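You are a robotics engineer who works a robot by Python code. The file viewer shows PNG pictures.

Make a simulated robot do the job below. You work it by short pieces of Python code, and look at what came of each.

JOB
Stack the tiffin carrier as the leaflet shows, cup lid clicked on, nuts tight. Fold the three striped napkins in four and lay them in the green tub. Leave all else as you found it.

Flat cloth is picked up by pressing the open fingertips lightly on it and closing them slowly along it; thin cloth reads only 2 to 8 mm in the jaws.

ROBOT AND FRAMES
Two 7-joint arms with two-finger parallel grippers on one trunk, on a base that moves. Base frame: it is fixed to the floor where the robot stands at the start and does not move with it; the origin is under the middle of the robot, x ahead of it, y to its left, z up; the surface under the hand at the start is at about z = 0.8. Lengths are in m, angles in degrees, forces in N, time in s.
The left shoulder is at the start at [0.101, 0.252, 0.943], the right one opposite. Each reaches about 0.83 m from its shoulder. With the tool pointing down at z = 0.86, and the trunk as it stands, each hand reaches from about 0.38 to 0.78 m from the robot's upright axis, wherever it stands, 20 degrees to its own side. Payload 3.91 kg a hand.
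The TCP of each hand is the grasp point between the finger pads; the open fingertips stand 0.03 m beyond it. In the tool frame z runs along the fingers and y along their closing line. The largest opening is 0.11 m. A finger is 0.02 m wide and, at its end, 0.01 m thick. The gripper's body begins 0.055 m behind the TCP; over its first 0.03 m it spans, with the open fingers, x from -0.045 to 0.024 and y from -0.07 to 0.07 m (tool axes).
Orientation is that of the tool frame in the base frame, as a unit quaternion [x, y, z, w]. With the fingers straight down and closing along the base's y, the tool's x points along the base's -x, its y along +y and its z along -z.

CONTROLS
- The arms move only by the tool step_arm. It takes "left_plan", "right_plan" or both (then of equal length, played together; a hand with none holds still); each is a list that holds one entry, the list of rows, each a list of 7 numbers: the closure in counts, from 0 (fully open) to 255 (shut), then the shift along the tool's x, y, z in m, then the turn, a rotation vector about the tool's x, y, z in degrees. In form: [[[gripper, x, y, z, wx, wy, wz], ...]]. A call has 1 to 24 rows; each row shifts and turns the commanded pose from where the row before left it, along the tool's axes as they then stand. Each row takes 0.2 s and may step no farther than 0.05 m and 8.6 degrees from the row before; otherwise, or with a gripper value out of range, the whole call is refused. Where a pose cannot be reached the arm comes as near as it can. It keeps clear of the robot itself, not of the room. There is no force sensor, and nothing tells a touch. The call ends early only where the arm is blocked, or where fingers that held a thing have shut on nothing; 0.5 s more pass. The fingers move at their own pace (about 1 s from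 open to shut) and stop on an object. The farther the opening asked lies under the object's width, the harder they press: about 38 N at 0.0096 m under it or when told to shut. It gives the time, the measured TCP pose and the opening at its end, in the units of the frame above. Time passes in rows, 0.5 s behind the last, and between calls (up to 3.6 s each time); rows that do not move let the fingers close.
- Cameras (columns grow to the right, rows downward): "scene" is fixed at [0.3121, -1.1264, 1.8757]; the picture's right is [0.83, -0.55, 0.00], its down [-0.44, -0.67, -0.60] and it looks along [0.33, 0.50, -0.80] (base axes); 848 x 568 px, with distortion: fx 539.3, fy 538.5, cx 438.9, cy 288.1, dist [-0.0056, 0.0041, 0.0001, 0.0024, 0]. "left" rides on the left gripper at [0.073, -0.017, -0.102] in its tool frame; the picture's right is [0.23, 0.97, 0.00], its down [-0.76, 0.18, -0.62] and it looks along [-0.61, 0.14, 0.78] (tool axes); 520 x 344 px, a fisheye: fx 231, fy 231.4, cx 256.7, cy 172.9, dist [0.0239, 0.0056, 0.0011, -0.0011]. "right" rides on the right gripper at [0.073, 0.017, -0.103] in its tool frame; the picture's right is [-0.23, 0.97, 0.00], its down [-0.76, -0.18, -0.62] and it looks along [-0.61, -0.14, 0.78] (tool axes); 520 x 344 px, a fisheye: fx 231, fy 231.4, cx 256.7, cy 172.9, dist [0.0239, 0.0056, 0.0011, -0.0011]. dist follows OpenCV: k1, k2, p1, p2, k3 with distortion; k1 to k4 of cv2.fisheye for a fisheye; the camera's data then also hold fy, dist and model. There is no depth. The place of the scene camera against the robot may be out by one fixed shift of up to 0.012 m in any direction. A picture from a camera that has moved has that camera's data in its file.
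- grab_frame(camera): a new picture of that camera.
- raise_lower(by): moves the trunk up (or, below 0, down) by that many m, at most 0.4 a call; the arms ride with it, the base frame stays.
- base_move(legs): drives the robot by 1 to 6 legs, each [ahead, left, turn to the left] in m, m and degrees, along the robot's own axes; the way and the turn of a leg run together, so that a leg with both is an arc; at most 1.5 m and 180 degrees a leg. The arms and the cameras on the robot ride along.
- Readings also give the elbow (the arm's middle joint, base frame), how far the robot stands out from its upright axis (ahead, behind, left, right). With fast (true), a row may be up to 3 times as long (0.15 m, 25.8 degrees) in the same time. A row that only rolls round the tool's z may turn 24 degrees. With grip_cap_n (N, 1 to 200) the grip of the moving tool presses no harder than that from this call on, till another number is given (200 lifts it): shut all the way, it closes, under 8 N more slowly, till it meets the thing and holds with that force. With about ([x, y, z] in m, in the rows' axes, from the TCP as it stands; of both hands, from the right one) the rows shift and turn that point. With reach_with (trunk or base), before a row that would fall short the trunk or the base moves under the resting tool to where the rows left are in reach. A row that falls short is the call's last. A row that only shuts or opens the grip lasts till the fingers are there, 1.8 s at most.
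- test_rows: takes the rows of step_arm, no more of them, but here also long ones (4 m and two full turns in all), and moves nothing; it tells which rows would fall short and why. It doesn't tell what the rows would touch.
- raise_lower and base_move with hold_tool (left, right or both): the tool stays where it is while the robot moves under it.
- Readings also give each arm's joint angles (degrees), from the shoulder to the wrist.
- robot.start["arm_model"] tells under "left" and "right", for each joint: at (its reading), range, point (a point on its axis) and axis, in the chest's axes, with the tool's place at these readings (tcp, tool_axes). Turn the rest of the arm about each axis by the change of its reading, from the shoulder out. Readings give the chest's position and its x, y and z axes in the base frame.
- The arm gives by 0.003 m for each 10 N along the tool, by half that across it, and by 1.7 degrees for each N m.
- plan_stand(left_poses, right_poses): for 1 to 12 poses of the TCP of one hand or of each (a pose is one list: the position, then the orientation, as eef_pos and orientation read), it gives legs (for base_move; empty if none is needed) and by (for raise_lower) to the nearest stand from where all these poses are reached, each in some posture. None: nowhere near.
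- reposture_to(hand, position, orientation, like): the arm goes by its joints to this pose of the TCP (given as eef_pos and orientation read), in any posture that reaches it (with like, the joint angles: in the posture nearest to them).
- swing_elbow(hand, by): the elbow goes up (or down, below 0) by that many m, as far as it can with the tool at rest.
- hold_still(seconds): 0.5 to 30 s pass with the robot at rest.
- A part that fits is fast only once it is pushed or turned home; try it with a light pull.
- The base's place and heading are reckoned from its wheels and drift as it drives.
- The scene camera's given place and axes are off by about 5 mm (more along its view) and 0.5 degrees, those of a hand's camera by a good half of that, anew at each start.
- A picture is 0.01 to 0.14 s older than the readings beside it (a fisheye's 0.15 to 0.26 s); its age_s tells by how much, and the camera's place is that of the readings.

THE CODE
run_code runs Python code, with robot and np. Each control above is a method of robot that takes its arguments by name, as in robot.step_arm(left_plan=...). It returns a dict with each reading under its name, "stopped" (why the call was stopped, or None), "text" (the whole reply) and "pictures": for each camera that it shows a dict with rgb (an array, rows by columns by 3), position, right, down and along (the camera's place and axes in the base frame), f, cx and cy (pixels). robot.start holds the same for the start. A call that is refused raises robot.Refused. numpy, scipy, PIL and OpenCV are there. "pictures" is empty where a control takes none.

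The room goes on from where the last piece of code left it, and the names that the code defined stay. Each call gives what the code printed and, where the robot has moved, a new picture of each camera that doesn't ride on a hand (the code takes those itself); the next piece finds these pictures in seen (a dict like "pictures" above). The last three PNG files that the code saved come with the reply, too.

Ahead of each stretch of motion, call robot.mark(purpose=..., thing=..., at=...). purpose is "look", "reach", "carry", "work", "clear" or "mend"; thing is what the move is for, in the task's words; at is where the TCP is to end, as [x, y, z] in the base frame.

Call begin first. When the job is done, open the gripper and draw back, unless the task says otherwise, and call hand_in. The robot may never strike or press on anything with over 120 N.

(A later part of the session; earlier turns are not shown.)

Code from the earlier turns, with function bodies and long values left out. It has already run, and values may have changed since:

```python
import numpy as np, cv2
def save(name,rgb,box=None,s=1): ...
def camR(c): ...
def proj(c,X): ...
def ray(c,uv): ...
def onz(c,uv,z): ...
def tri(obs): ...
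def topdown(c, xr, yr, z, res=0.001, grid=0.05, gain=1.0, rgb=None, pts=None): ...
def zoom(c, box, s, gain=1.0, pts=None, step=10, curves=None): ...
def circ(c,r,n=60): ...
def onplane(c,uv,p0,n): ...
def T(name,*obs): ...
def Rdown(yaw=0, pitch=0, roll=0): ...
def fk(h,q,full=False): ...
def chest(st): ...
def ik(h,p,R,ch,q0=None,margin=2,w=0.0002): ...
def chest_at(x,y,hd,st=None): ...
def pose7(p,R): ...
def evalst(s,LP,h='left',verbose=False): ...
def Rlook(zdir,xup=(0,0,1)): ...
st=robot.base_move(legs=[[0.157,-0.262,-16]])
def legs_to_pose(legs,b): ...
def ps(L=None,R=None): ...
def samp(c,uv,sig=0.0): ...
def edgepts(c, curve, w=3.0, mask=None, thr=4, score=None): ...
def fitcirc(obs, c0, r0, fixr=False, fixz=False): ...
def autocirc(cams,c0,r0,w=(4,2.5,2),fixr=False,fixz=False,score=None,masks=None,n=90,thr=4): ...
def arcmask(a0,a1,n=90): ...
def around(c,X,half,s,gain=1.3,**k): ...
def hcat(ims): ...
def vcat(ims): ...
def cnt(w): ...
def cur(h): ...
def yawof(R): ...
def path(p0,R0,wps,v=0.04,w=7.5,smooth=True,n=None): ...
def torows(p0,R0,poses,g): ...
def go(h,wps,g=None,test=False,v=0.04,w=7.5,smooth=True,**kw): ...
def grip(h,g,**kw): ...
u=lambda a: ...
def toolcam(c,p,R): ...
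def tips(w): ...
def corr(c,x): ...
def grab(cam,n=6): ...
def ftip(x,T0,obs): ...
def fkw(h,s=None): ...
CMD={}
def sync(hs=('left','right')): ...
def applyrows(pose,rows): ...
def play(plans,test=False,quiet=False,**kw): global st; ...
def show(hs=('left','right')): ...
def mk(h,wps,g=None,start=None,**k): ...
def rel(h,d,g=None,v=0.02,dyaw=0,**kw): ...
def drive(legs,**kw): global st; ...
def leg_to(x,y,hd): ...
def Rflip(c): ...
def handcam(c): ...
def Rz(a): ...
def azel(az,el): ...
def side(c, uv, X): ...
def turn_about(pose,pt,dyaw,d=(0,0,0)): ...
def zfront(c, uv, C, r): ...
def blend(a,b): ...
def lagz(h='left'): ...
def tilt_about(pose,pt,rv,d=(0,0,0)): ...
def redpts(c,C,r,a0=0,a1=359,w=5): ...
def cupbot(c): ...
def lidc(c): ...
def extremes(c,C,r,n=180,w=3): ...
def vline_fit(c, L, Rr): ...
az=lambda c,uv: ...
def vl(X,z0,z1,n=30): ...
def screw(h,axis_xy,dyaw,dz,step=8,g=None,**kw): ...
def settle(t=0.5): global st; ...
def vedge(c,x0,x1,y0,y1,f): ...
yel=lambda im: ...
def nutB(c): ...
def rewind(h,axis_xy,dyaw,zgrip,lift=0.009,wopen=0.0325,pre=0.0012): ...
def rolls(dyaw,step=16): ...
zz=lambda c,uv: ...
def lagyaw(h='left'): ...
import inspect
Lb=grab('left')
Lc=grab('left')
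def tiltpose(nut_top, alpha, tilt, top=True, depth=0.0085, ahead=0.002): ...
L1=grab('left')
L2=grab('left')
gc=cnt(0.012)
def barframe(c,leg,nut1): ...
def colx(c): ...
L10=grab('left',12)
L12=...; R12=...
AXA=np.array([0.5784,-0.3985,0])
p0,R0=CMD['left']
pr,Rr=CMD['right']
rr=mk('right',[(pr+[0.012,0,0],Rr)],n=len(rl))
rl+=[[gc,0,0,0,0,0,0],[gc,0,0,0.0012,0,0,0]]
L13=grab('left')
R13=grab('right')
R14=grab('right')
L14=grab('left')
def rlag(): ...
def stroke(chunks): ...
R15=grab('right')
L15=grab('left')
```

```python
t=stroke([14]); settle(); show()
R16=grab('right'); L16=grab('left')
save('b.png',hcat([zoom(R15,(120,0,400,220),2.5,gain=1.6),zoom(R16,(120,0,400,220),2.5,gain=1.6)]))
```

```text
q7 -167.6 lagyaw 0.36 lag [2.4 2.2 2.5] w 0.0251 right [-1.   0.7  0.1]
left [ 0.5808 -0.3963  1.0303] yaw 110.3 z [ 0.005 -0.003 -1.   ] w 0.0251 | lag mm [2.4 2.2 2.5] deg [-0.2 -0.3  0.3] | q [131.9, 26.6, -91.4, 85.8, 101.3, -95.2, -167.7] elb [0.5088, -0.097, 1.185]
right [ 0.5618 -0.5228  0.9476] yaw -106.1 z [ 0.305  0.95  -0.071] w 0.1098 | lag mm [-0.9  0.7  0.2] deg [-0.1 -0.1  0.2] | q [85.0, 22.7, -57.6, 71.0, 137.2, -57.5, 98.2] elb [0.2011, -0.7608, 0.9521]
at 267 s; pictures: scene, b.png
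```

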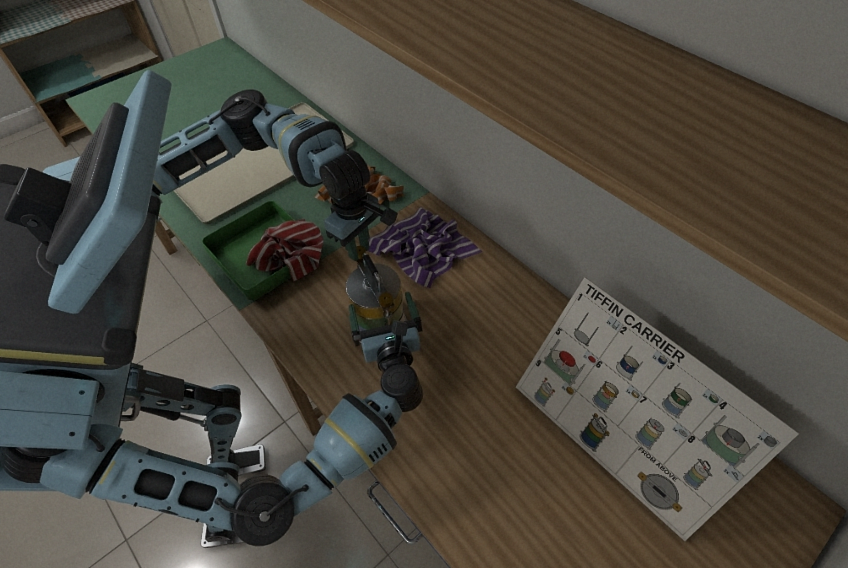

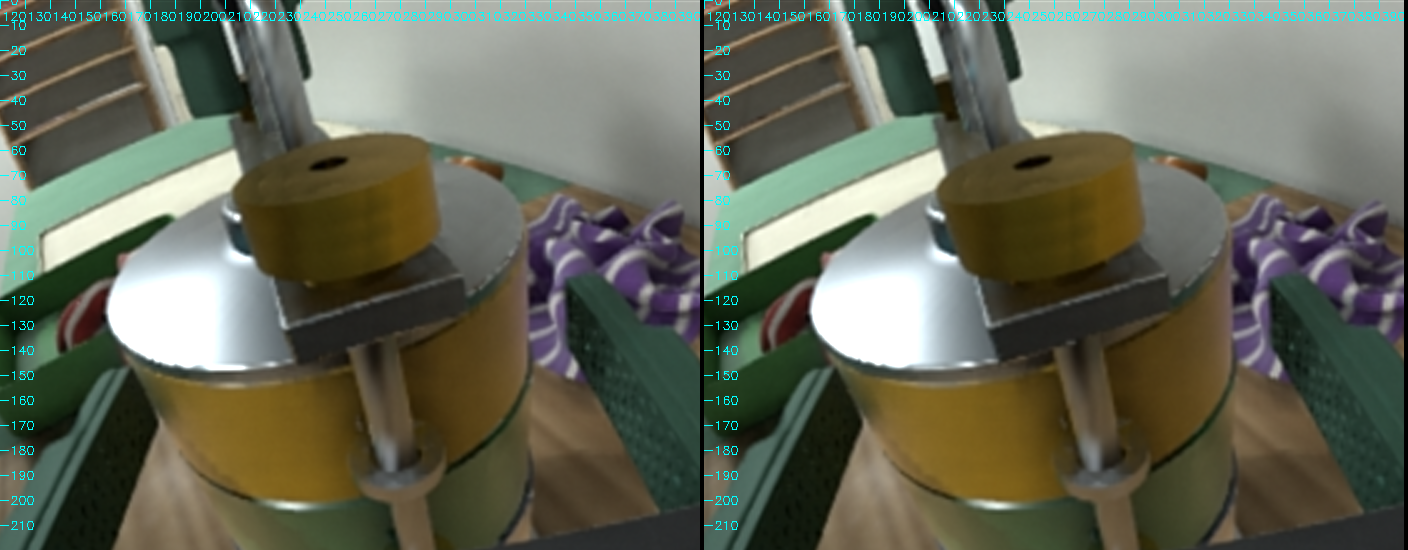

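```python
AXA2=np.array([0.5792,-0.3978,0])
play({'left':rewind('left',AXA2,250,1.029)}); print(lagyaw(),rlag())
t=stroke([48,48,48,48]); settle(); show()
R17=grab('right'); L17=grab('left')
save('a.png',zoom(L17,(140,0,400,200),4,gain=1.6))
save('b.png',hcat([zoom(R16,(120,0,400,220),2.5,gain=1.6),zoom(R17,(120,0,400,220),2.5,gain=1.6)]))
```

```text
left [ 0.5806 -0.3973  1.03  ] yaw 0.0 z [ 0.002 -0.004 -1.   ] w 0.027 | lag mm [1.4 0.5 2.2] deg [-0.2 -0.1 -0. ] | q [145.7, 23.8, -112.4, 85.6, 115.6, -81.9, 77.6] elb [0.4879, -0.1029, 1.249]
-1.2688646977908655e-14 [-0.6  0.3  0.3]
q7 31.3 lagyaw 0.46 lag [1.9 0.5 2.1] w 0.027 right [-0.7  0.2  0.2]
q7 -15.4 lagyaw 0.73 lag [1.8 0.5 2.1] w 0.027 right [-0.7 -0.   0.8]
 settled 0.57 [-0.6 -0.   0.6]
left [ 0.581  -0.3972  1.0299] yaw -95.4 z [ 0.003 -0.006 -1.   ] w 0.027 | lag mm [1.8 0.6 2.1] deg [-0.3 -0.1  0.6] | q [139.8, 25.7, -103.4, 85.6, 109.2, -87.4, -15.5] elb [0.499, -0.0981, 1.222]
right [ 0.5621 -0.5234  0.9479] yaw -106.4 z [ 0.307  0.949 -0.069] w 0.1098 | lag mm [-0.6  0.1  0.5] deg [-0.  -0.1  0.1] | q [84.8, 22.6, -57.6, 70.9, 137.2, -57.4, 98.1] elb [0.2012, -0.7611, 0.9529]
at 275 s; pictures: scene, a.png, b.png
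```

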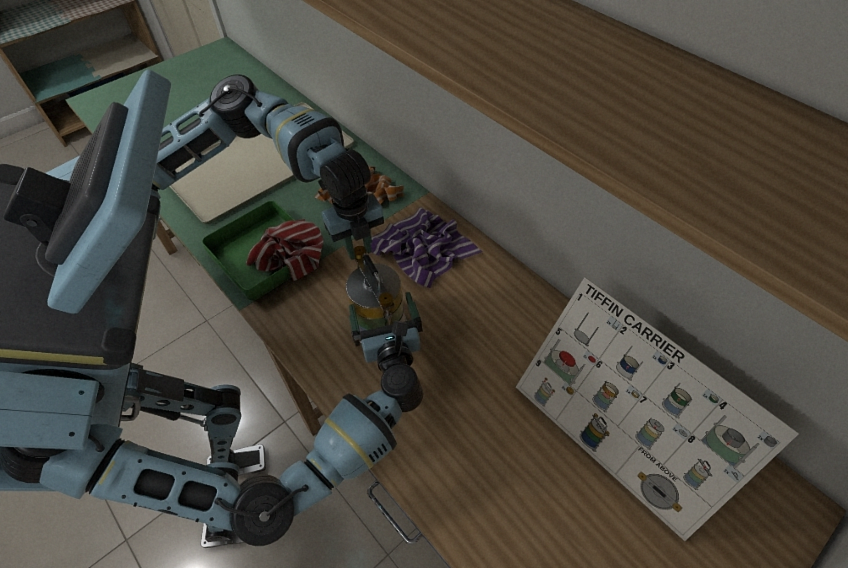

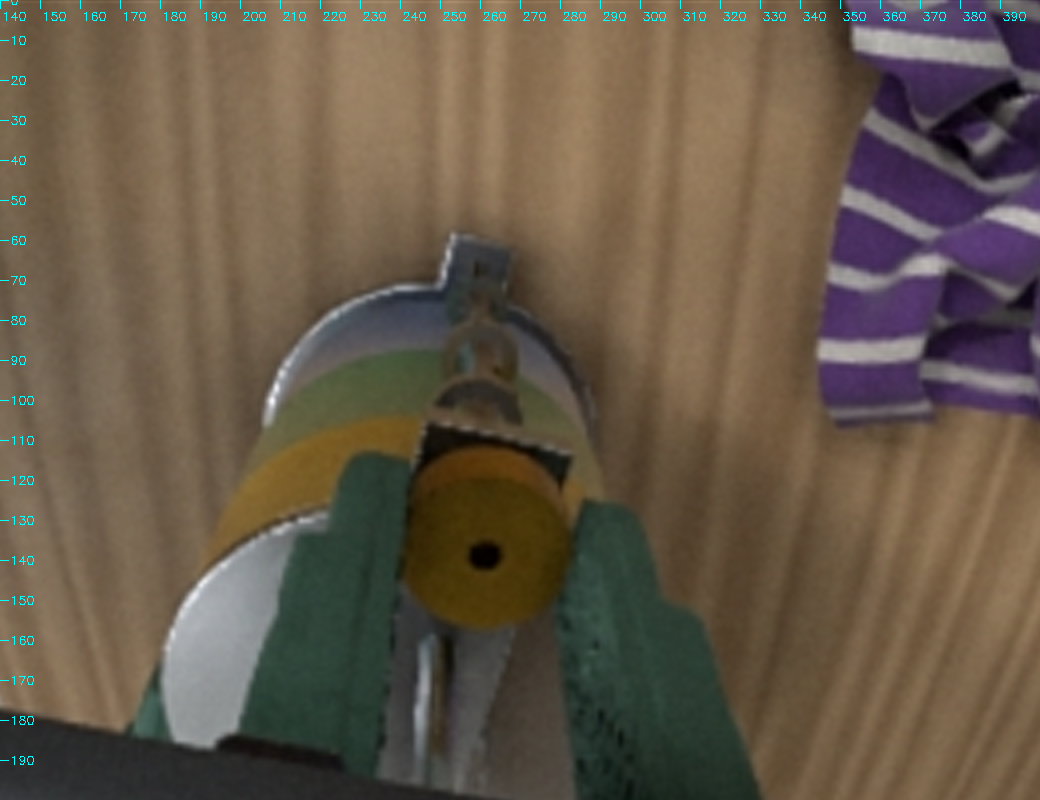

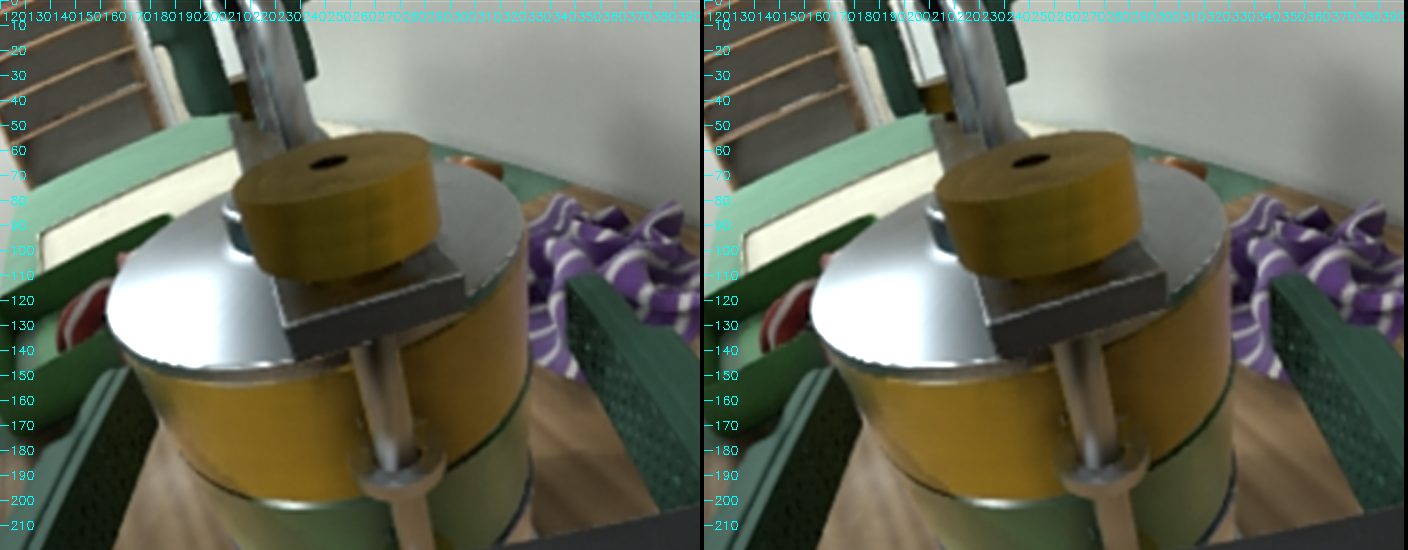

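```python
import cv2
from scipy import ndimage as ndi
def nuttex(c,rmax=0.0125):
    z=cur('left')[0][2]-0.024 if 'z' not in c else c['z']
    cn,rn,_=autocirc([c],onz(c,(261.3,138.7),z),0.01408,fixz=True)
    g=np.linspace(-0.015,0.015,91); X,Y=np.meshgrid(g,-g)
    P=np.stack([cn[0]+X,cn[1]+Y,np.full_like(X,z)],-1).reshape(-1,3)
    uv=proj(c,P).reshape(91,91,2)
    im=ndi.map_coordinates(c['rgb'][...,:2].mean(-1),[uv[...,1],uv[...,0]],order=3)
    r=np.hypot(X,Y); m=(r<rmax)&(r>0.0045)
    lo=ndi.gaussian_filter(im*m,6)/np.maximum(ndi.gaussian_filter(m*1.,6),1e-3)
    return np.where(m,im/lo-1,0),m
La_=grab('left',40); Ta,m=nuttex(La_)
t=stroke([48]); settle(); print(lagyaw())
Lb_=grab('left',40); Tb,m=nuttex(Lb_)
def angcorr(Ta,Tb):
    out=[]
    for a_ in range(-120,121,4):
        Tr=ndi.rotate(Ta,a_,reshape=False,order=1); out.append((a_,round(float(np.corrcoef(Tr[m],Tb[m])[0,1]),2)))
    return out
print(angcorr(Ta,Tb))
v=lambda T:np.repeat(cv2.resize(np.clip(128+T*2500,0,255).astype(np.uint8),None,fx=5,fy=5)[...,None],3,-1)
save('a.png',hcat([v(Ta),v(Tb)]))
```

```text
q7 -62.6 lagyaw 0.62 lag [2.1 0.5 2.1] w 0.027 right [-0.5  0.1  0.5]
0.4713821379692251
[(-120, 0.2), (-116, 0.2), (-112, 0.22), (-108, 0.23), (-104, 0.24), (-100, 0.25), (-96, 0.26), (-92, 0.27), (-88, 0.3), (-84, 0.35), (-80, 0.4), (-76, 0.43), (-72, 0.46), (-68, 0.49), (-64, 0.53), (-60, 0.58), (-56, 0.64), (-52, 0.7), (-48, 0.72), (-44, 0.68), (-40, 0.61), (-36, 0.53), (-32, 0.47), (-28, 0.43), (-24, 0.4), (-20, 0.36), (-16, 0.31), (-12, 0.25), (-8, 0.19), (-4, 0.14), (0, 0.11), (4, 0.07), (8, 0.03), (12, 0.0), (16, -0.03), (20, -0.04), (24, -0.04), (28, -0.04), (32, -0.05), (36, -0.06), (40, -0.06), (44, -0.07), (48, -0.08), (52, -0.08), (56, -0.08), (60, -0.07), (64, -0.06), (68, -0.04),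 (72, -0.02), (76, 0.02), (80, 0.06), (84, 0.09), (88, 0.13), (92, 0.16), (96, 0.18), (100, 0.21), (104, 0.25), (108, 0.29), (112, 0.34), (116, 0.38), (120, 0.4)]
at 276 s; pictures: scene, a.png
```

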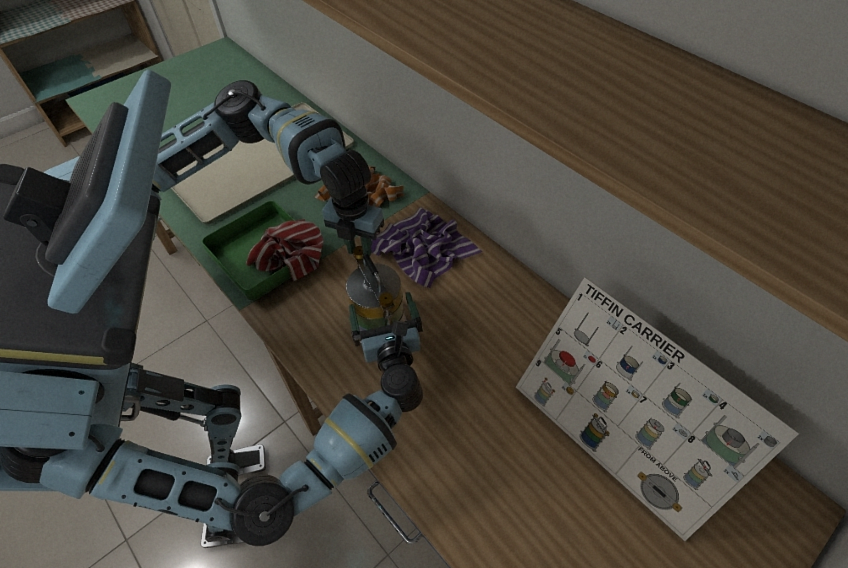

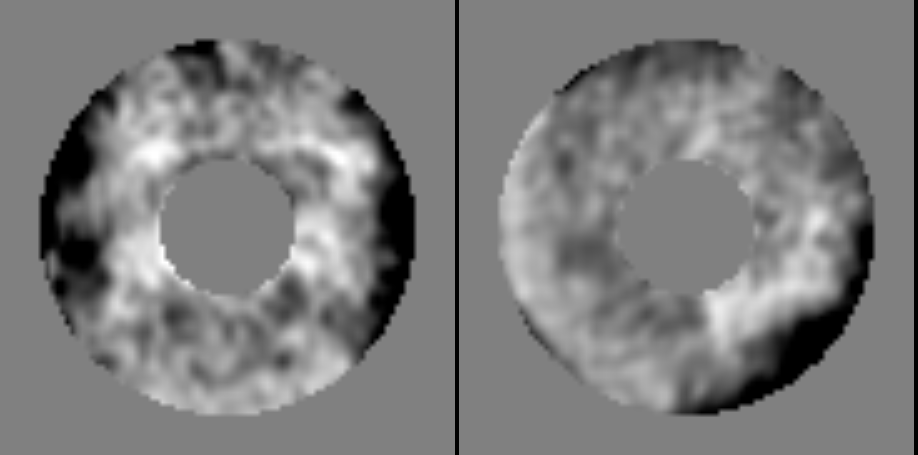

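```python
def nuttex(c,px,z,sig=2.5,rmax=0.012):
    cn,rn,_=autocirc([c],onz(c,px,z),0.01408,fixz=True)
    g=np.linspace(-0.015,0.015,91); X,Y=np.meshgrid(g,-g)
    P=np.stack([cn[0]+X,cn[1]+Y,np.full_like(X,z)],-1).reshape(-1,3)
    uv=proj(c,P).reshape(91,91,2)
    im=ndi.map_coordinates(c['rgb'][...,:2].mean(-1),[uv[...,1],uv[...,0]],order=3)
    r=np.hypot(X,Y); m0=(r<0.0128)&(r>0.0042); m=(r<rmax)&(r>0.005)
    # remove a smooth polynomial + local mean
    lo=ndi.gaussian_filter(im*m0,sig)/np.maximum(ndi.gaussian_filter(m0*1.,sig),1e-3)
    T=np.where(m0,im/lo-1,0); lo2=ndi.gaussian_filter(T*m0,sig)/np.maximum(ndi.gaussian_filter(m0*1.,sig),1e-3)
    return np.where(m,T-lo2,0),m
def peak(Ta,Tb,rng=range(-180,180,2)):
    cs=[(float(np.corrcoef(ndi.rotate(Ta,a_,reshape=False,order=1)[m],Tb[m])[0,1]),a_) for a_ in rng]
    return [(round(c_,2),a_) for c_,a_ in sorted(cs)[::-1][:6]],'at0 %.2f'%[c_ for c_,a_ in cs if a_==0][0]
T1,m=nuttex(L1,(269.5,132.8),0.8185,4); T2,_=nuttex(L2,(260.3,140.3),0.8185,4); print('tray',peak(T1,T2))
Ta,_=nuttex(La_,(261.3,138.7),1.0059,4); Tb,_=nuttex(Lb_,(261.3,138.7),1.0059,4); print('now',peak(Ta,Tb))
Tc,_=nuttex(L10,(260.7,140),1.0175,4); print('L2 vs L10 (turned -87)',peak(T2,Tc))
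print('L10 vs a',peak(Tc,Ta)); print('L10 vs b',peak(Tc,Tb))
Tb1,_=nuttex(Lb,(262.3,136),1.0055,4); Tc1,_=nuttex(Lc,(261.3,139.6),1.0055,4); print('nut1 last 24 deg',peak(Tb1,Tc1))
v=lambda T:np.repeat(cv2.resize(np.clip(128+T*5000,0,255).astype(np.uint8),None,fx=3,fy=3)[...,None],3,-1)
save('a.png',hcat([v(T1),v(T2),v(Tc),v(Ta),v(Tb)]))
```

```text
code139:10: RuntimeWarning: divide by zero encountered in divide
  T=np.where(m0,im/lo-1,0); lo2=ndi.gaussian_filter(T*m0,sig)/np.maximum(ndi.gaussian_filter(m0*1.,sig),1e-3)
tray ([(0.14, 88), (0.14, 86), (0.13, 90), (0.12, 84), (0.11, -170), (0.11, -172)], 'at0 0.01')
now ([(0.38, -48), (0.37, -46), (0.34, -50), (0.31, -44), (0.27, -52), (0.23, -42)], 'at0 -0.02')
L2 vs L10 (turned -87) ([(0.13, 10), (0.13, 12), (0.12, 8), (0.12, 14), (0.1, -92), (0.09, 16)], 'at0 -0.02')
L10 vs a ([(0.12, 142), (0.12, 140), (0.1, 138), (0.1, 144), (0.09, 136), (0.08, 78)], 'at0 0.00')
L10 vs b ([(0.15, 154), (0.15, 152), (0.13, 92), (0.13, 90), (0.12, 94), (0.12, 156)], 'at0 0.03')
nut1 last 24 deg ([(0.4, -24), (0.38, -22), (0.38, -26), (0.36, -20), (0.35, -28), (0.33, -18)], 'at0 0.16')
at 276 s; pictures: a.png
```

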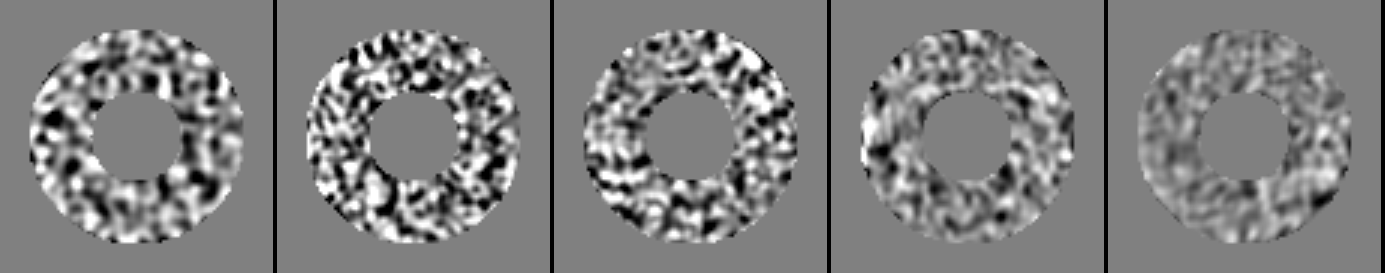

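```python
def stroke(chunks,thr=0.75):
    for d in chunks:
        play({'left':rolls(-d)},quiet=True); 
        ly=lagyaw(); print('q7',st['left_joint angles'][6],'lagyaw %.2f'%ly,'lag',((cur('left')[0]-CMD['left'][0])*1000).round(1),'w',st['left_gripper_width'],'right',rlag())
        if ly>thr+0.1 or rlag()[0]<-1.5:
            settle(); print(' settled %.2f'%lagyaw(),rlag())
            if lagyaw()>thr or rlag()[0]<-1.4: return True
    return False
t=stroke([100])
if not t:
    play({'left':rewind('left',AXA2,320,1.029)}); print(lagyaw(),rlag())
    t=stroke([80,80])
settle(); show()
R18=grab('right',12); L18=grab('left')
save('b.png',hcat([zoom(R17,(190,15,250,65),11,gain=1.6),zoom(R18,(190,15,250,65),11,gain=1.6)]))
```

```text
q7 -161.7 lagyaw 0.30 lag [1.6 0.1 1.9] w 0.0251 right [-0.8 -0.1  0.8]
left [ 0.5803 -0.3956  1.0294] yaw 76.0 z [ 0.003  0.005 -1.   ] w 0.0255 | lag mm [1.1 2.2 1.6] deg [ 0.3 -0.2  0. ] | q [151.5, 21.1, -121.5, 85.6, 122.5, -76.7, 150.5] elb [0.4751, -0.1122, 1.2751]
0.031320863677369915 [-0.6  0.8  0.5]
q7 74.7 lagyaw 0.45 lag [2.6 1.2 1.9] w 0.0251 right [-0.6  0.3  0.2]
q7 -3.6 lagyaw 0.32 lag [3.6 1.9 2. ] w 0.0251 right [-0.4  0.4  0.3]
left [ 0.5827 -0.3959  1.0298] yaw -83.9 z [ 0.002 -0.004 -1.   ] w 0.0251 | lag mm [3.5 1.9 2. ] deg [-0.2 -0.1  0.1] | q [138.3, 26.0, -101.4, 85.4, 107.8, -88.8, -3.9] elb [0.501, -0.097, 1.2161]
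right [ 0.5622 -0.523   0.9476] yaw -106.2 z [ 0.307  0.949 -0.072] w 0.1098 | lag mm [-0.5  0.5  0.2] deg [-0.1 -0.1  0.1] | q [84.8, 22.6, -57.6, 70.9, 137.2, -57.4, 98.0] elb [0.2012, -0.7611, 0.9529]
at 287 s; pictures: scene, b.png
```

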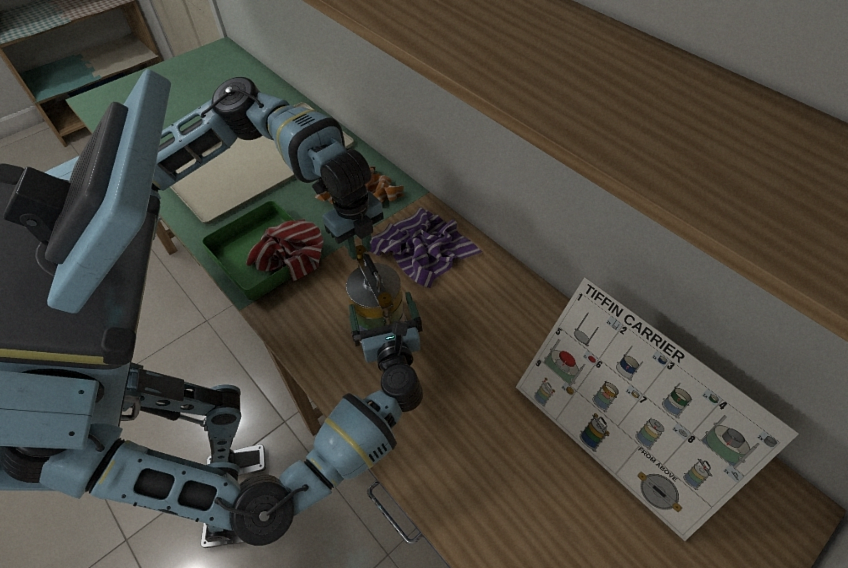

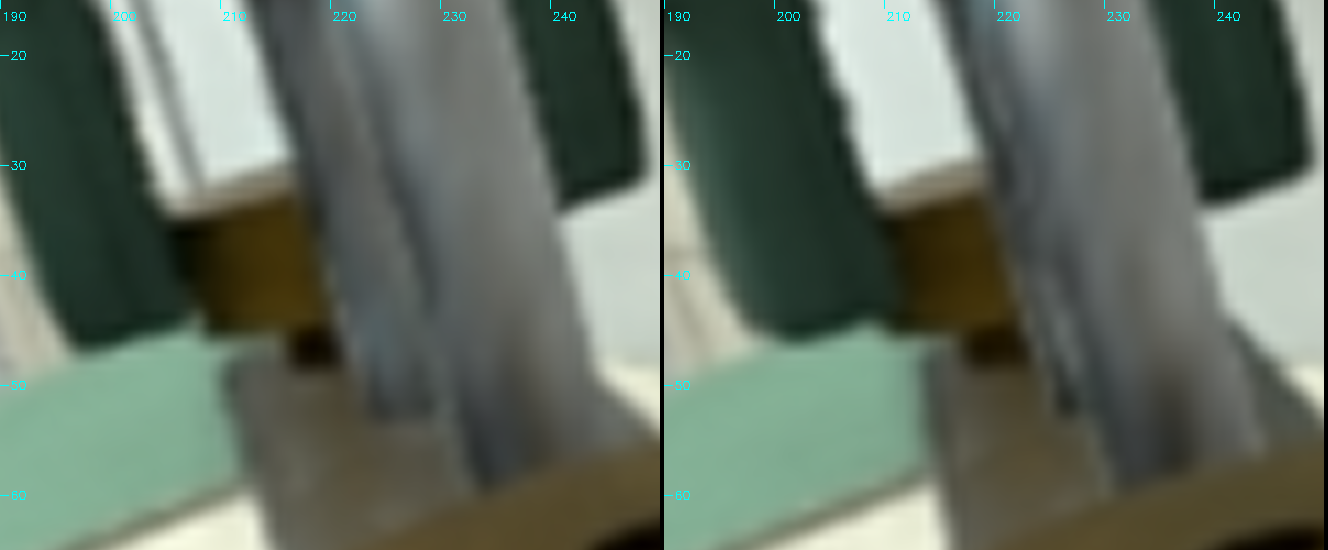

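```python
ims=[]
for c,x0,y0 in [(R12,208,20),(R13,198,24),(R14,196,24),(R17,198,24),(R18,200,24)]:
    ims.append(zoom(c,(x0,y0,x0+30,y0+34),11,gain=1.8))
save('b.png',hcat(ims))
save('a.png',hcat([zoom(L18,(215,90,305,170),8,gain=2),zoom(L17,(215,90,305,170),8,gain=2)]))
```

```text
at 287 s; pictures: b.png, a.png
```

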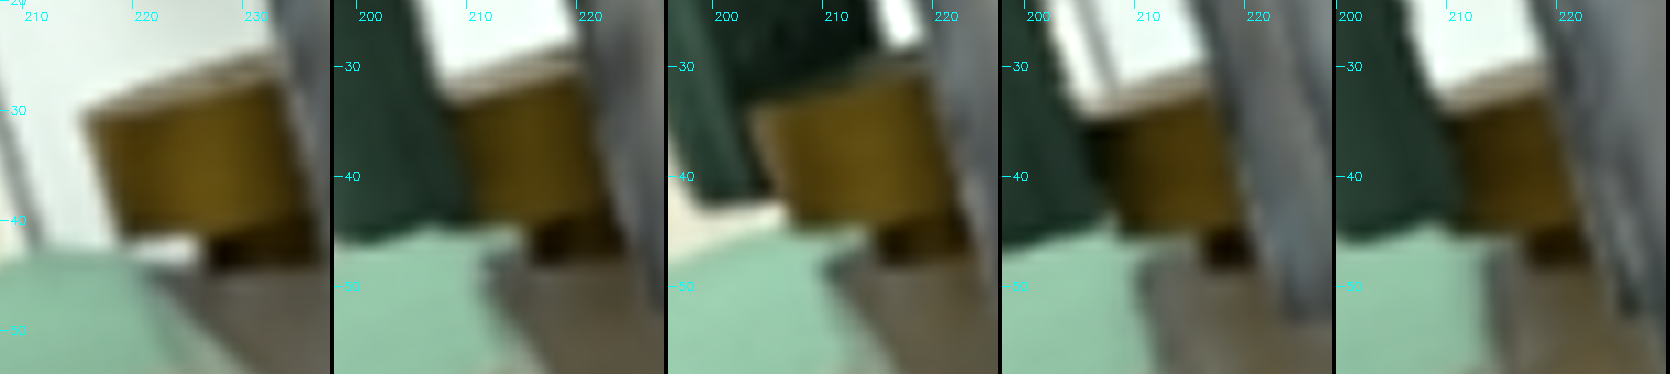

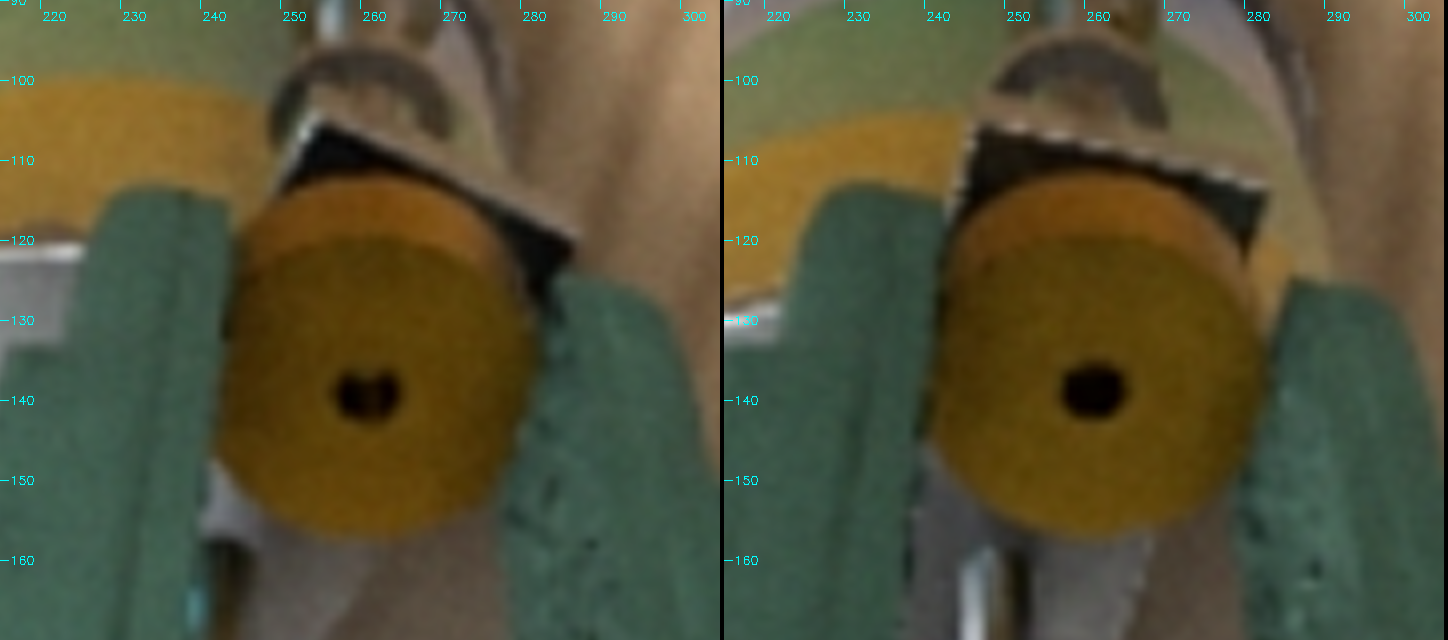

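```python
def reg(ca,cb,box):
    x0,y0,x1,y1=box
    A=ca['rgb'][y0:y1,x0:x1].mean(-1).astype(np.float32); B=cb['rgb'][y0:y1,x0:x1].mean(-1).astype(np.float32)
    W=np.eye(2,3,dtype=np.float32)
    _,W=cv2.findTransformECC(A,B,W,cv2.MOTION_TRANSLATION,(3,200,1e-6),None,1); return W[:,2]
def edge_row(c,col,r0,r1,f):
    v=f(c['rgb'])[r0:r1,col]; g=np.abs(np.diff(v)); i=np.argmax(g); j=np.arange(max(i-1,0),min(i+2,len(g))); return r0+0.5+(g[j]*j).sum()/g[j].sum()
def hcol(c,row,c0,c1,f):
    v=f(c['rgb'])[row,c0:c1]; g=np.abs(np.diff(v)); i=np.argmax(g); j=np.arange(max(i-1,0),min(i+2,len(g))); return c0+0.5+(g[j]*j).sum()/g[j].sum()
def nutA(c):
    sh=reg(R13,c,(140,5,182,62)); lum=lambda im:im.mean(-1)
    cl=hcol(c,46,212,221,lum)   # collar's left edge
    cc=int(round(cl))
    bot=np.mean([edge_row(c,k,42,48,lambda im:im[...,1])+0.05*(k-cl) for k in(cc-4,cc-3)])
    top=np.mean([edge_row(c,k,29,37,lambda im:im[...,2]*0+im[...,0]) +0.25*(k-cl) for k in(cc-3,cc-2,cc-1)])
    colb=np.mean([edge_row(c,k,46,52,lum) for k in(cc+2,cc+3)])
    corr=-sh[1]+0.25*(cl-sh[0]-215.5)
    return dict(sh=sh.round(2),cl=round(cl,2),top=round(top+corr,2),bot=round(bot+corr,2),collar=round(colb+corr,2))
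for c in (R13,R14,R16,R17,R18): print(nutA(c))
```

```text
{'sh': array([ 0., -0.], dtype=float32), 'cl': np.float64(215.43), 'top': np.float64(30.07), 'bot': np.float64(44.57), 'collar': np.float64(48.13)}
{'sh': array([-0.  ,  0.08], dtype=float32), 'cl': np.float64(214.42), 'top': np.float64(30.57), 'bot': np.float64(44.44), 'collar': np.float64(47.88)}
{'sh': array([ 0.55, -0.32], dtype=float32), 'cl': np.float64(215.79), 'top': np.float64(29.77), 'bot': np.float64(45.24), 'collar': np.float64(48.62)}
{'sh': array([0.36, 0.  ], dtype=float32), 'cl': np.float64(215.85), 'top': np.float64(29.68), 'bot': np.float64(45.21), 'collar': np.float64(48.56)}
{'sh': array([ 0.71, -0.31], dtype=float32), 'cl': np.float64(216.68), 'top': np.float64(31.14), 'bot': np.float64(45.6), 'collar': np.float64(48.88)}
at 287 s; pictures: none, as the robot has not moved
```

```python
t=stroke([80,80])
if not t:
    AXA2=np.array([0.5802,-0.3975,0])
    play({'left':rewind('left',AXA2,320,1.0285)}); print(lagyaw(),rlag())
    t=stroke([80,80])
settle(); show()
R19=grab('right',12); L19=grab('left'); print(nutA(R19))
save('b.png',hcat([zoom(R18,(190,15,250,65),11,gain=1.6),zoom(R19,(190,15,250,65),11,gain=1.6)]))
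```

```text
q7 -82.4 lagyaw 0.44 lag [3.5 2.1 2.1] w 0.0251 right [-0.5  0.6  0.4]
q7 -161.7 lagyaw 0.40 lag [3.1 1.4 1.9] w 0.0251 right [-0.7  0.3  0.2]
left [ 0.5813 -0.3959  1.029 ] yaw 76.2 z [ 0.001  0.006 -1.   ] w 0.0255 | lag mm [1.1 1.6 1.7] deg [ 0.3 -0.   0.2] | q [151.1, 21.1, -121.5, 85.4, 122.4, -76.7, 150.6] elb [0.475, -0.1119, 1.2749]
0.19217022507445405 [-0.8  0.5  0.5]
q7 74.1 lagyaw 0.22 lag [3.  0.3 1.9] w 0.0251 right [-1.1  0.5  0.2]
q7 -3.6 lagyaw 0.65 lag [2.6 0.6 2. ] w 0.0251 right [-1.3  0.6  0.2]
left [ 0.5828 -0.397   1.0293] yaw -83.5 z [ 0.005 -0.007 -1.   ] w 0.0251 | lag mm [2.6 0.5 2. ] deg [-0.4 -0.3  0.5] | q [139.3, 25.7, -103.0, 85.4, 108.7, -87.6, -3.8] elb [0.4989, -0.0982, 1.2201]
right [ 0.5615 -0.5229  0.9476] yaw -106.3 z [ 0.303  0.95  -0.07 ] w 0.1098 | lag mm [-1.2  0.6  0.2] deg [-0.  -0.1  0.3] | q [84.8, 22.6, -57.6, 70.8, 137.2, -57.6, 98.0] elb [0.201, -0.7612, 0.953]
{'sh': array([ 0.96, -0.41], dtype=float32), 'cl': np.float64(219.06), 'top': np.float64(31.18), 'bot': np.float64(46.86), 'collar': np.float64(49.83)}
at 297 s; pictures: scene, b.png
```

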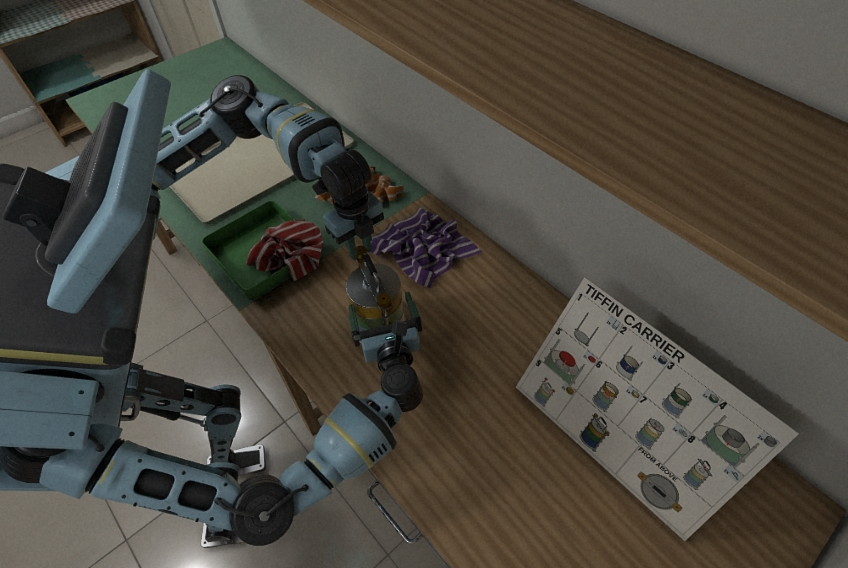

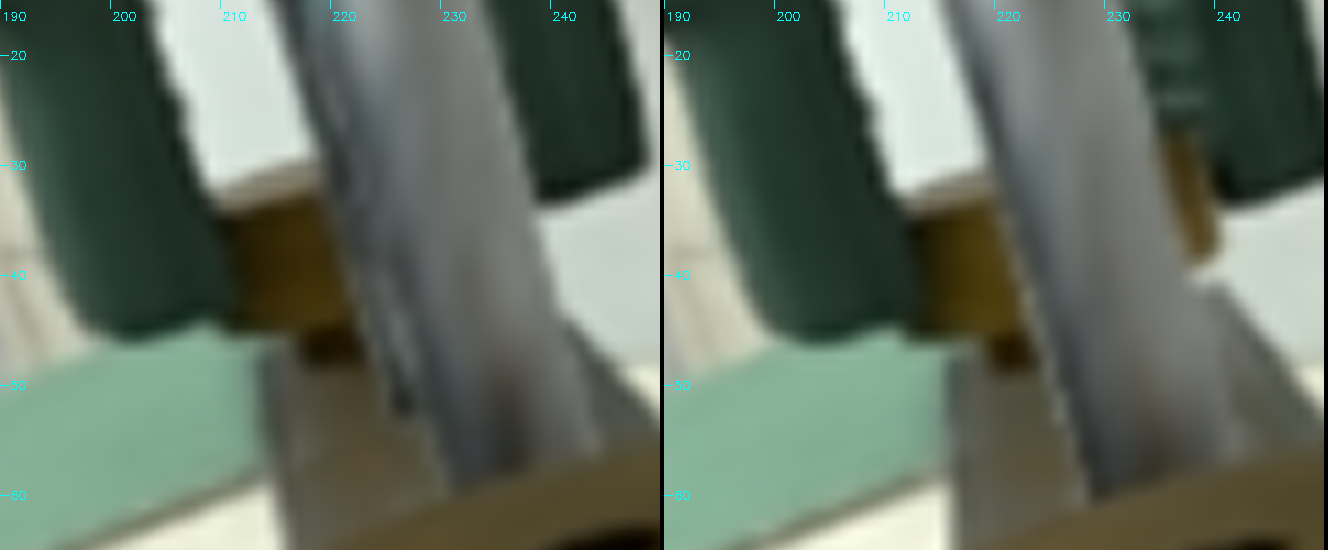

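```python
t=stroke([32,32,32,32,32],thr=0.8)
settle(); show()
R20=grab('right',12); L20=grab('left'); print(nutA(R20))
save('b.png',hcat([zoom(R19,(120,0,400,220),2.5,gain=1.6),zoom(R20,(120,0,400,220),2.5,gain=1.6)]))
```

```text
q7 -35.3 lagyaw 0.42 lag [2.9 0.3 2. ] w 0.0251 right [-0.9  0.3  0.1]
q7 -66.7 lagyaw 0.63 lag [3.3 0.3 1.7] w 0.027 right [-1.2  0.4  0.1]
q7 -97.8 lagyaw 0.92 lag [2.3 1.1 1.7] w 0.0258 right [-1.5  0.5  0.1]
 settled 0.80 [-1.5  0.5  0. ]
left [ 0.5825 -0.3964  1.029 ] yaw -179.2 z [ 0.008 -0.004 -1.   ] w 0.0258 | lag mm [2.3 1.1 1.7] deg [-0.2 -0.5  0.8] | q [134.3, 26.5, -95.7, 85.7, 103.5, -92.3, -97.9] elb [0.506, -0.0969, 1.1982]
right [ 0.5612 -0.523   0.9474] yaw -104.5 z [ 0.303  0.95  -0.071] w 0.1098 | lag mm [-1.5  0.5  0. ] deg [-0.1 -0.2  0.3] | q [84.7, 22.5, -57.7, 70.7, 137.2, -57.7, 97.9] elb [0.2009, -0.7609, 0.9539]
{'sh': array([ 1.23, -0.64], dtype=float32), 'cl': np.float64(219.04), 'top': np.float64(32.88), 'bot': np.float64(46.57), 'collar': np.float64(50.03)}
at 301 s; pictures: scene, b.png
```

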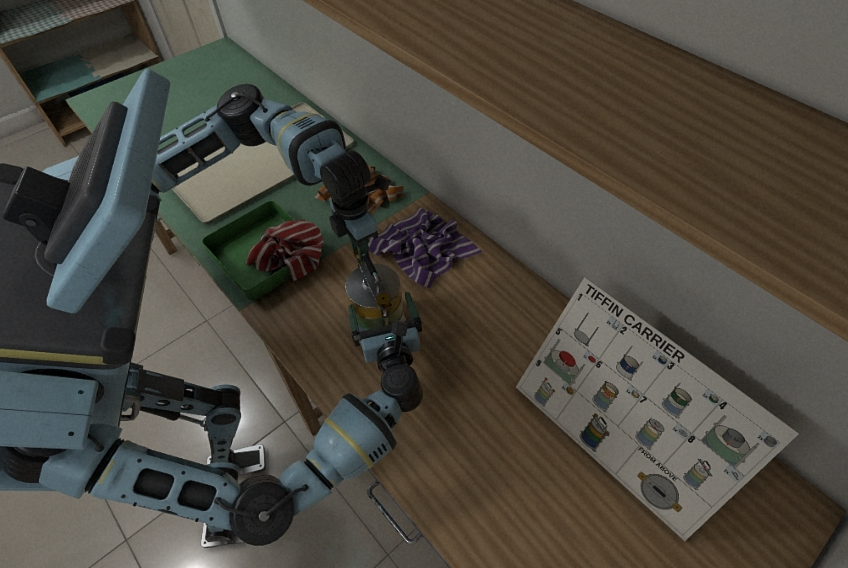

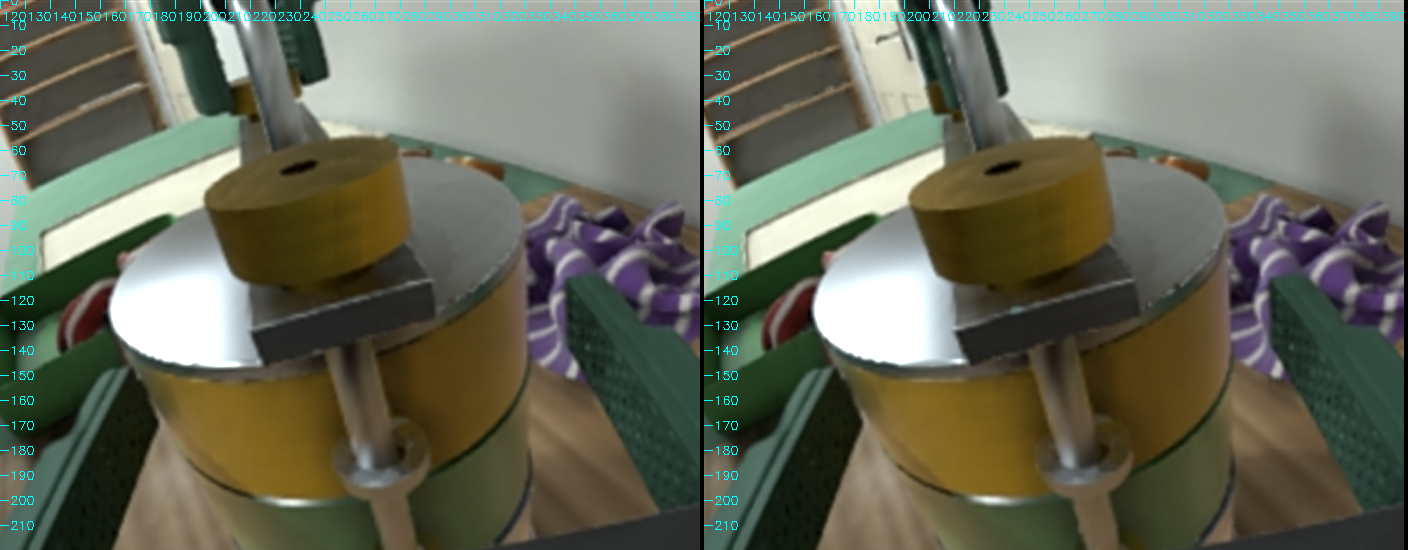

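```python
t=stroke([24],thr=2); t=stroke([24],thr=2) if rlag()[0]>-4 else None
settle(); show()
R21=grab('right',12); L21=grab('left'); print(nutA(R21))
save('b.png',hcat([zoom(R20,(120,0,400,220),2.5,gain=1.6),zoom(R21,(120,0,400,220),2.5,gain=1.6)]))
```

```text
q7 -121.8 lagyaw 0.68 lag [3.  1.3 1.4] w 0.0266 right [-1.5  0.6  0.2]
q7 -145.5 lagyaw 0.87 lag [3.1 0.7 1.2] w 0.0262 right [-1.5 -0.8 -0.1]
left [ 0.5833 -0.3966  1.0285] yaw 132.8 z [ 0.007 -0.003 -1.   ] w 0.0262 | lag mm [3.1 0.9 1.2] deg [-0.2 -0.4  0.8] | q [131.9, 26.6, -92.0, 85.5, 101.2, -94.6, -145.5] elb [0.5088, -0.0979, 1.1861]
right [ 0.5614 -0.5242  0.9475] yaw -105.2 z [ 0.298  0.952 -0.07 ] w 0.1098 | lag mm [-1.3 -0.7  0.1] deg [-0.1 -0.1  0.6] | q [84.9, 22.6, -57.6, 70.7, 137.3, -58.0, 97.9] elb [0.2009, -0.7609, 0.9529]
{'sh': array([ 1.94, -0.75], dtype=float32), 'cl': np.float64(218.06), 'top': np.float64(33.68), 'bot': np.float64(46.2), 'collar': np.float64(49.29)}
at 303 s; pictures: scene, b.png
```

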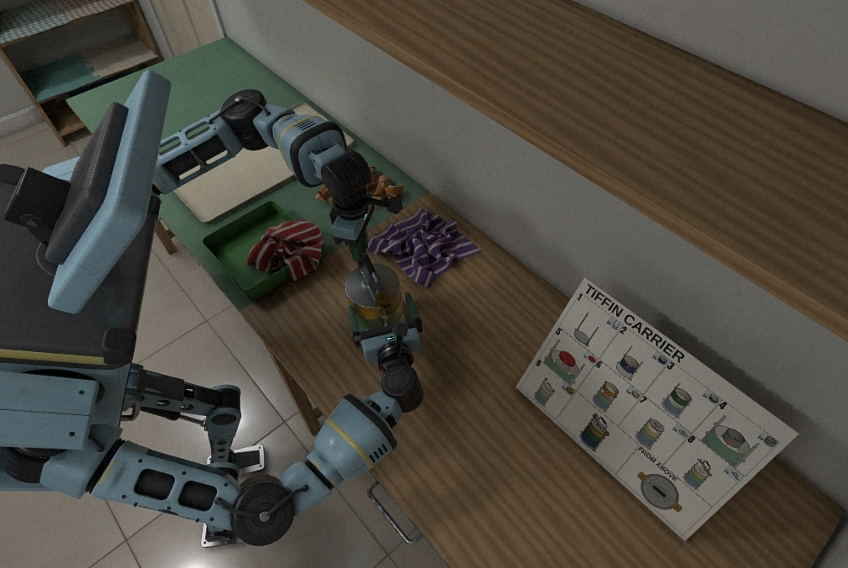

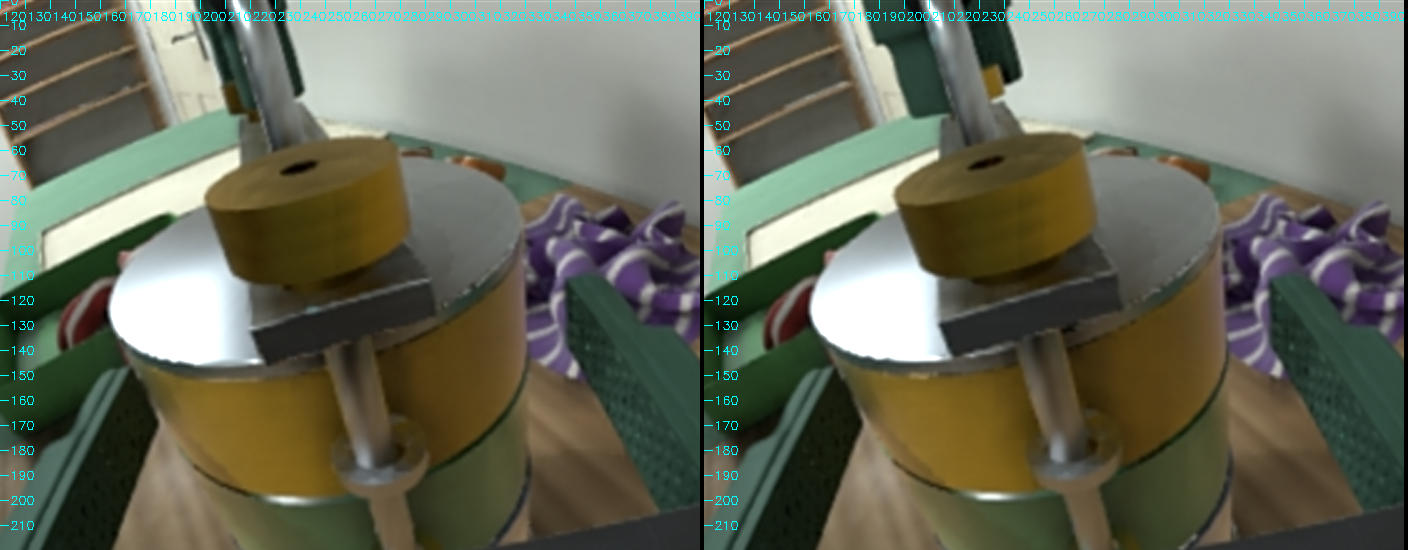

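```python
t=stroke([22],thr=2)
settle(); show()
R22=grab('right',12); L22=grab('left'); print(nutA(R22))
save('b.png',hcat([zoom(R21,(120,0,400,220),2.5,gain=1.6),zoom(R22,(120,0,400,220),2.5,gain=1.6)]))
save('a.png',hcat([zoom(R21,(190,15,250,65),11,gain=1.6),zoom(R22,(190,15,250,65),11,gain=1.6)]))
```

```text
q7 -167.7 lagyaw 0.36 lag [2.  2.7 0.9] w 0.0266 right [-1.5 -0.7  0. ]
left [ 0.5823 -0.3949  1.0282] yaw 110.0 z [ 0.005  0.004 -1.   ] w 0.0266 | lag mm [2.1 2.6 0.9] deg [ 0.2 -0.3 -0. ] | q [131.5, 26.6, -90.9, 85.5, 100.7, -95.9, -168.2] elb [0.509, -0.0979, 1.1821]
right [ 0.5612 -0.5242  0.9474] yaw -104.4 z [ 0.299  0.952 -0.071] w 0.1098 | lag mm [-1.5 -0.7  0. ] deg [-0.1 -0.2  0.6] | q [85.1, 22.7, -57.6, 70.9, 137.3, -58.0, 98.1] elb [0.2009, -0.762, 0.952]
{'sh': array([ 2.05, -1.22], dtype=float32), 'cl': np.float64(215.73), 'top': np.float64(31.87), 'bot': np.float64(46.01), 'collar': np.float64(47.55)}
at 304 s; pictures: scene, b.png, a.png
```

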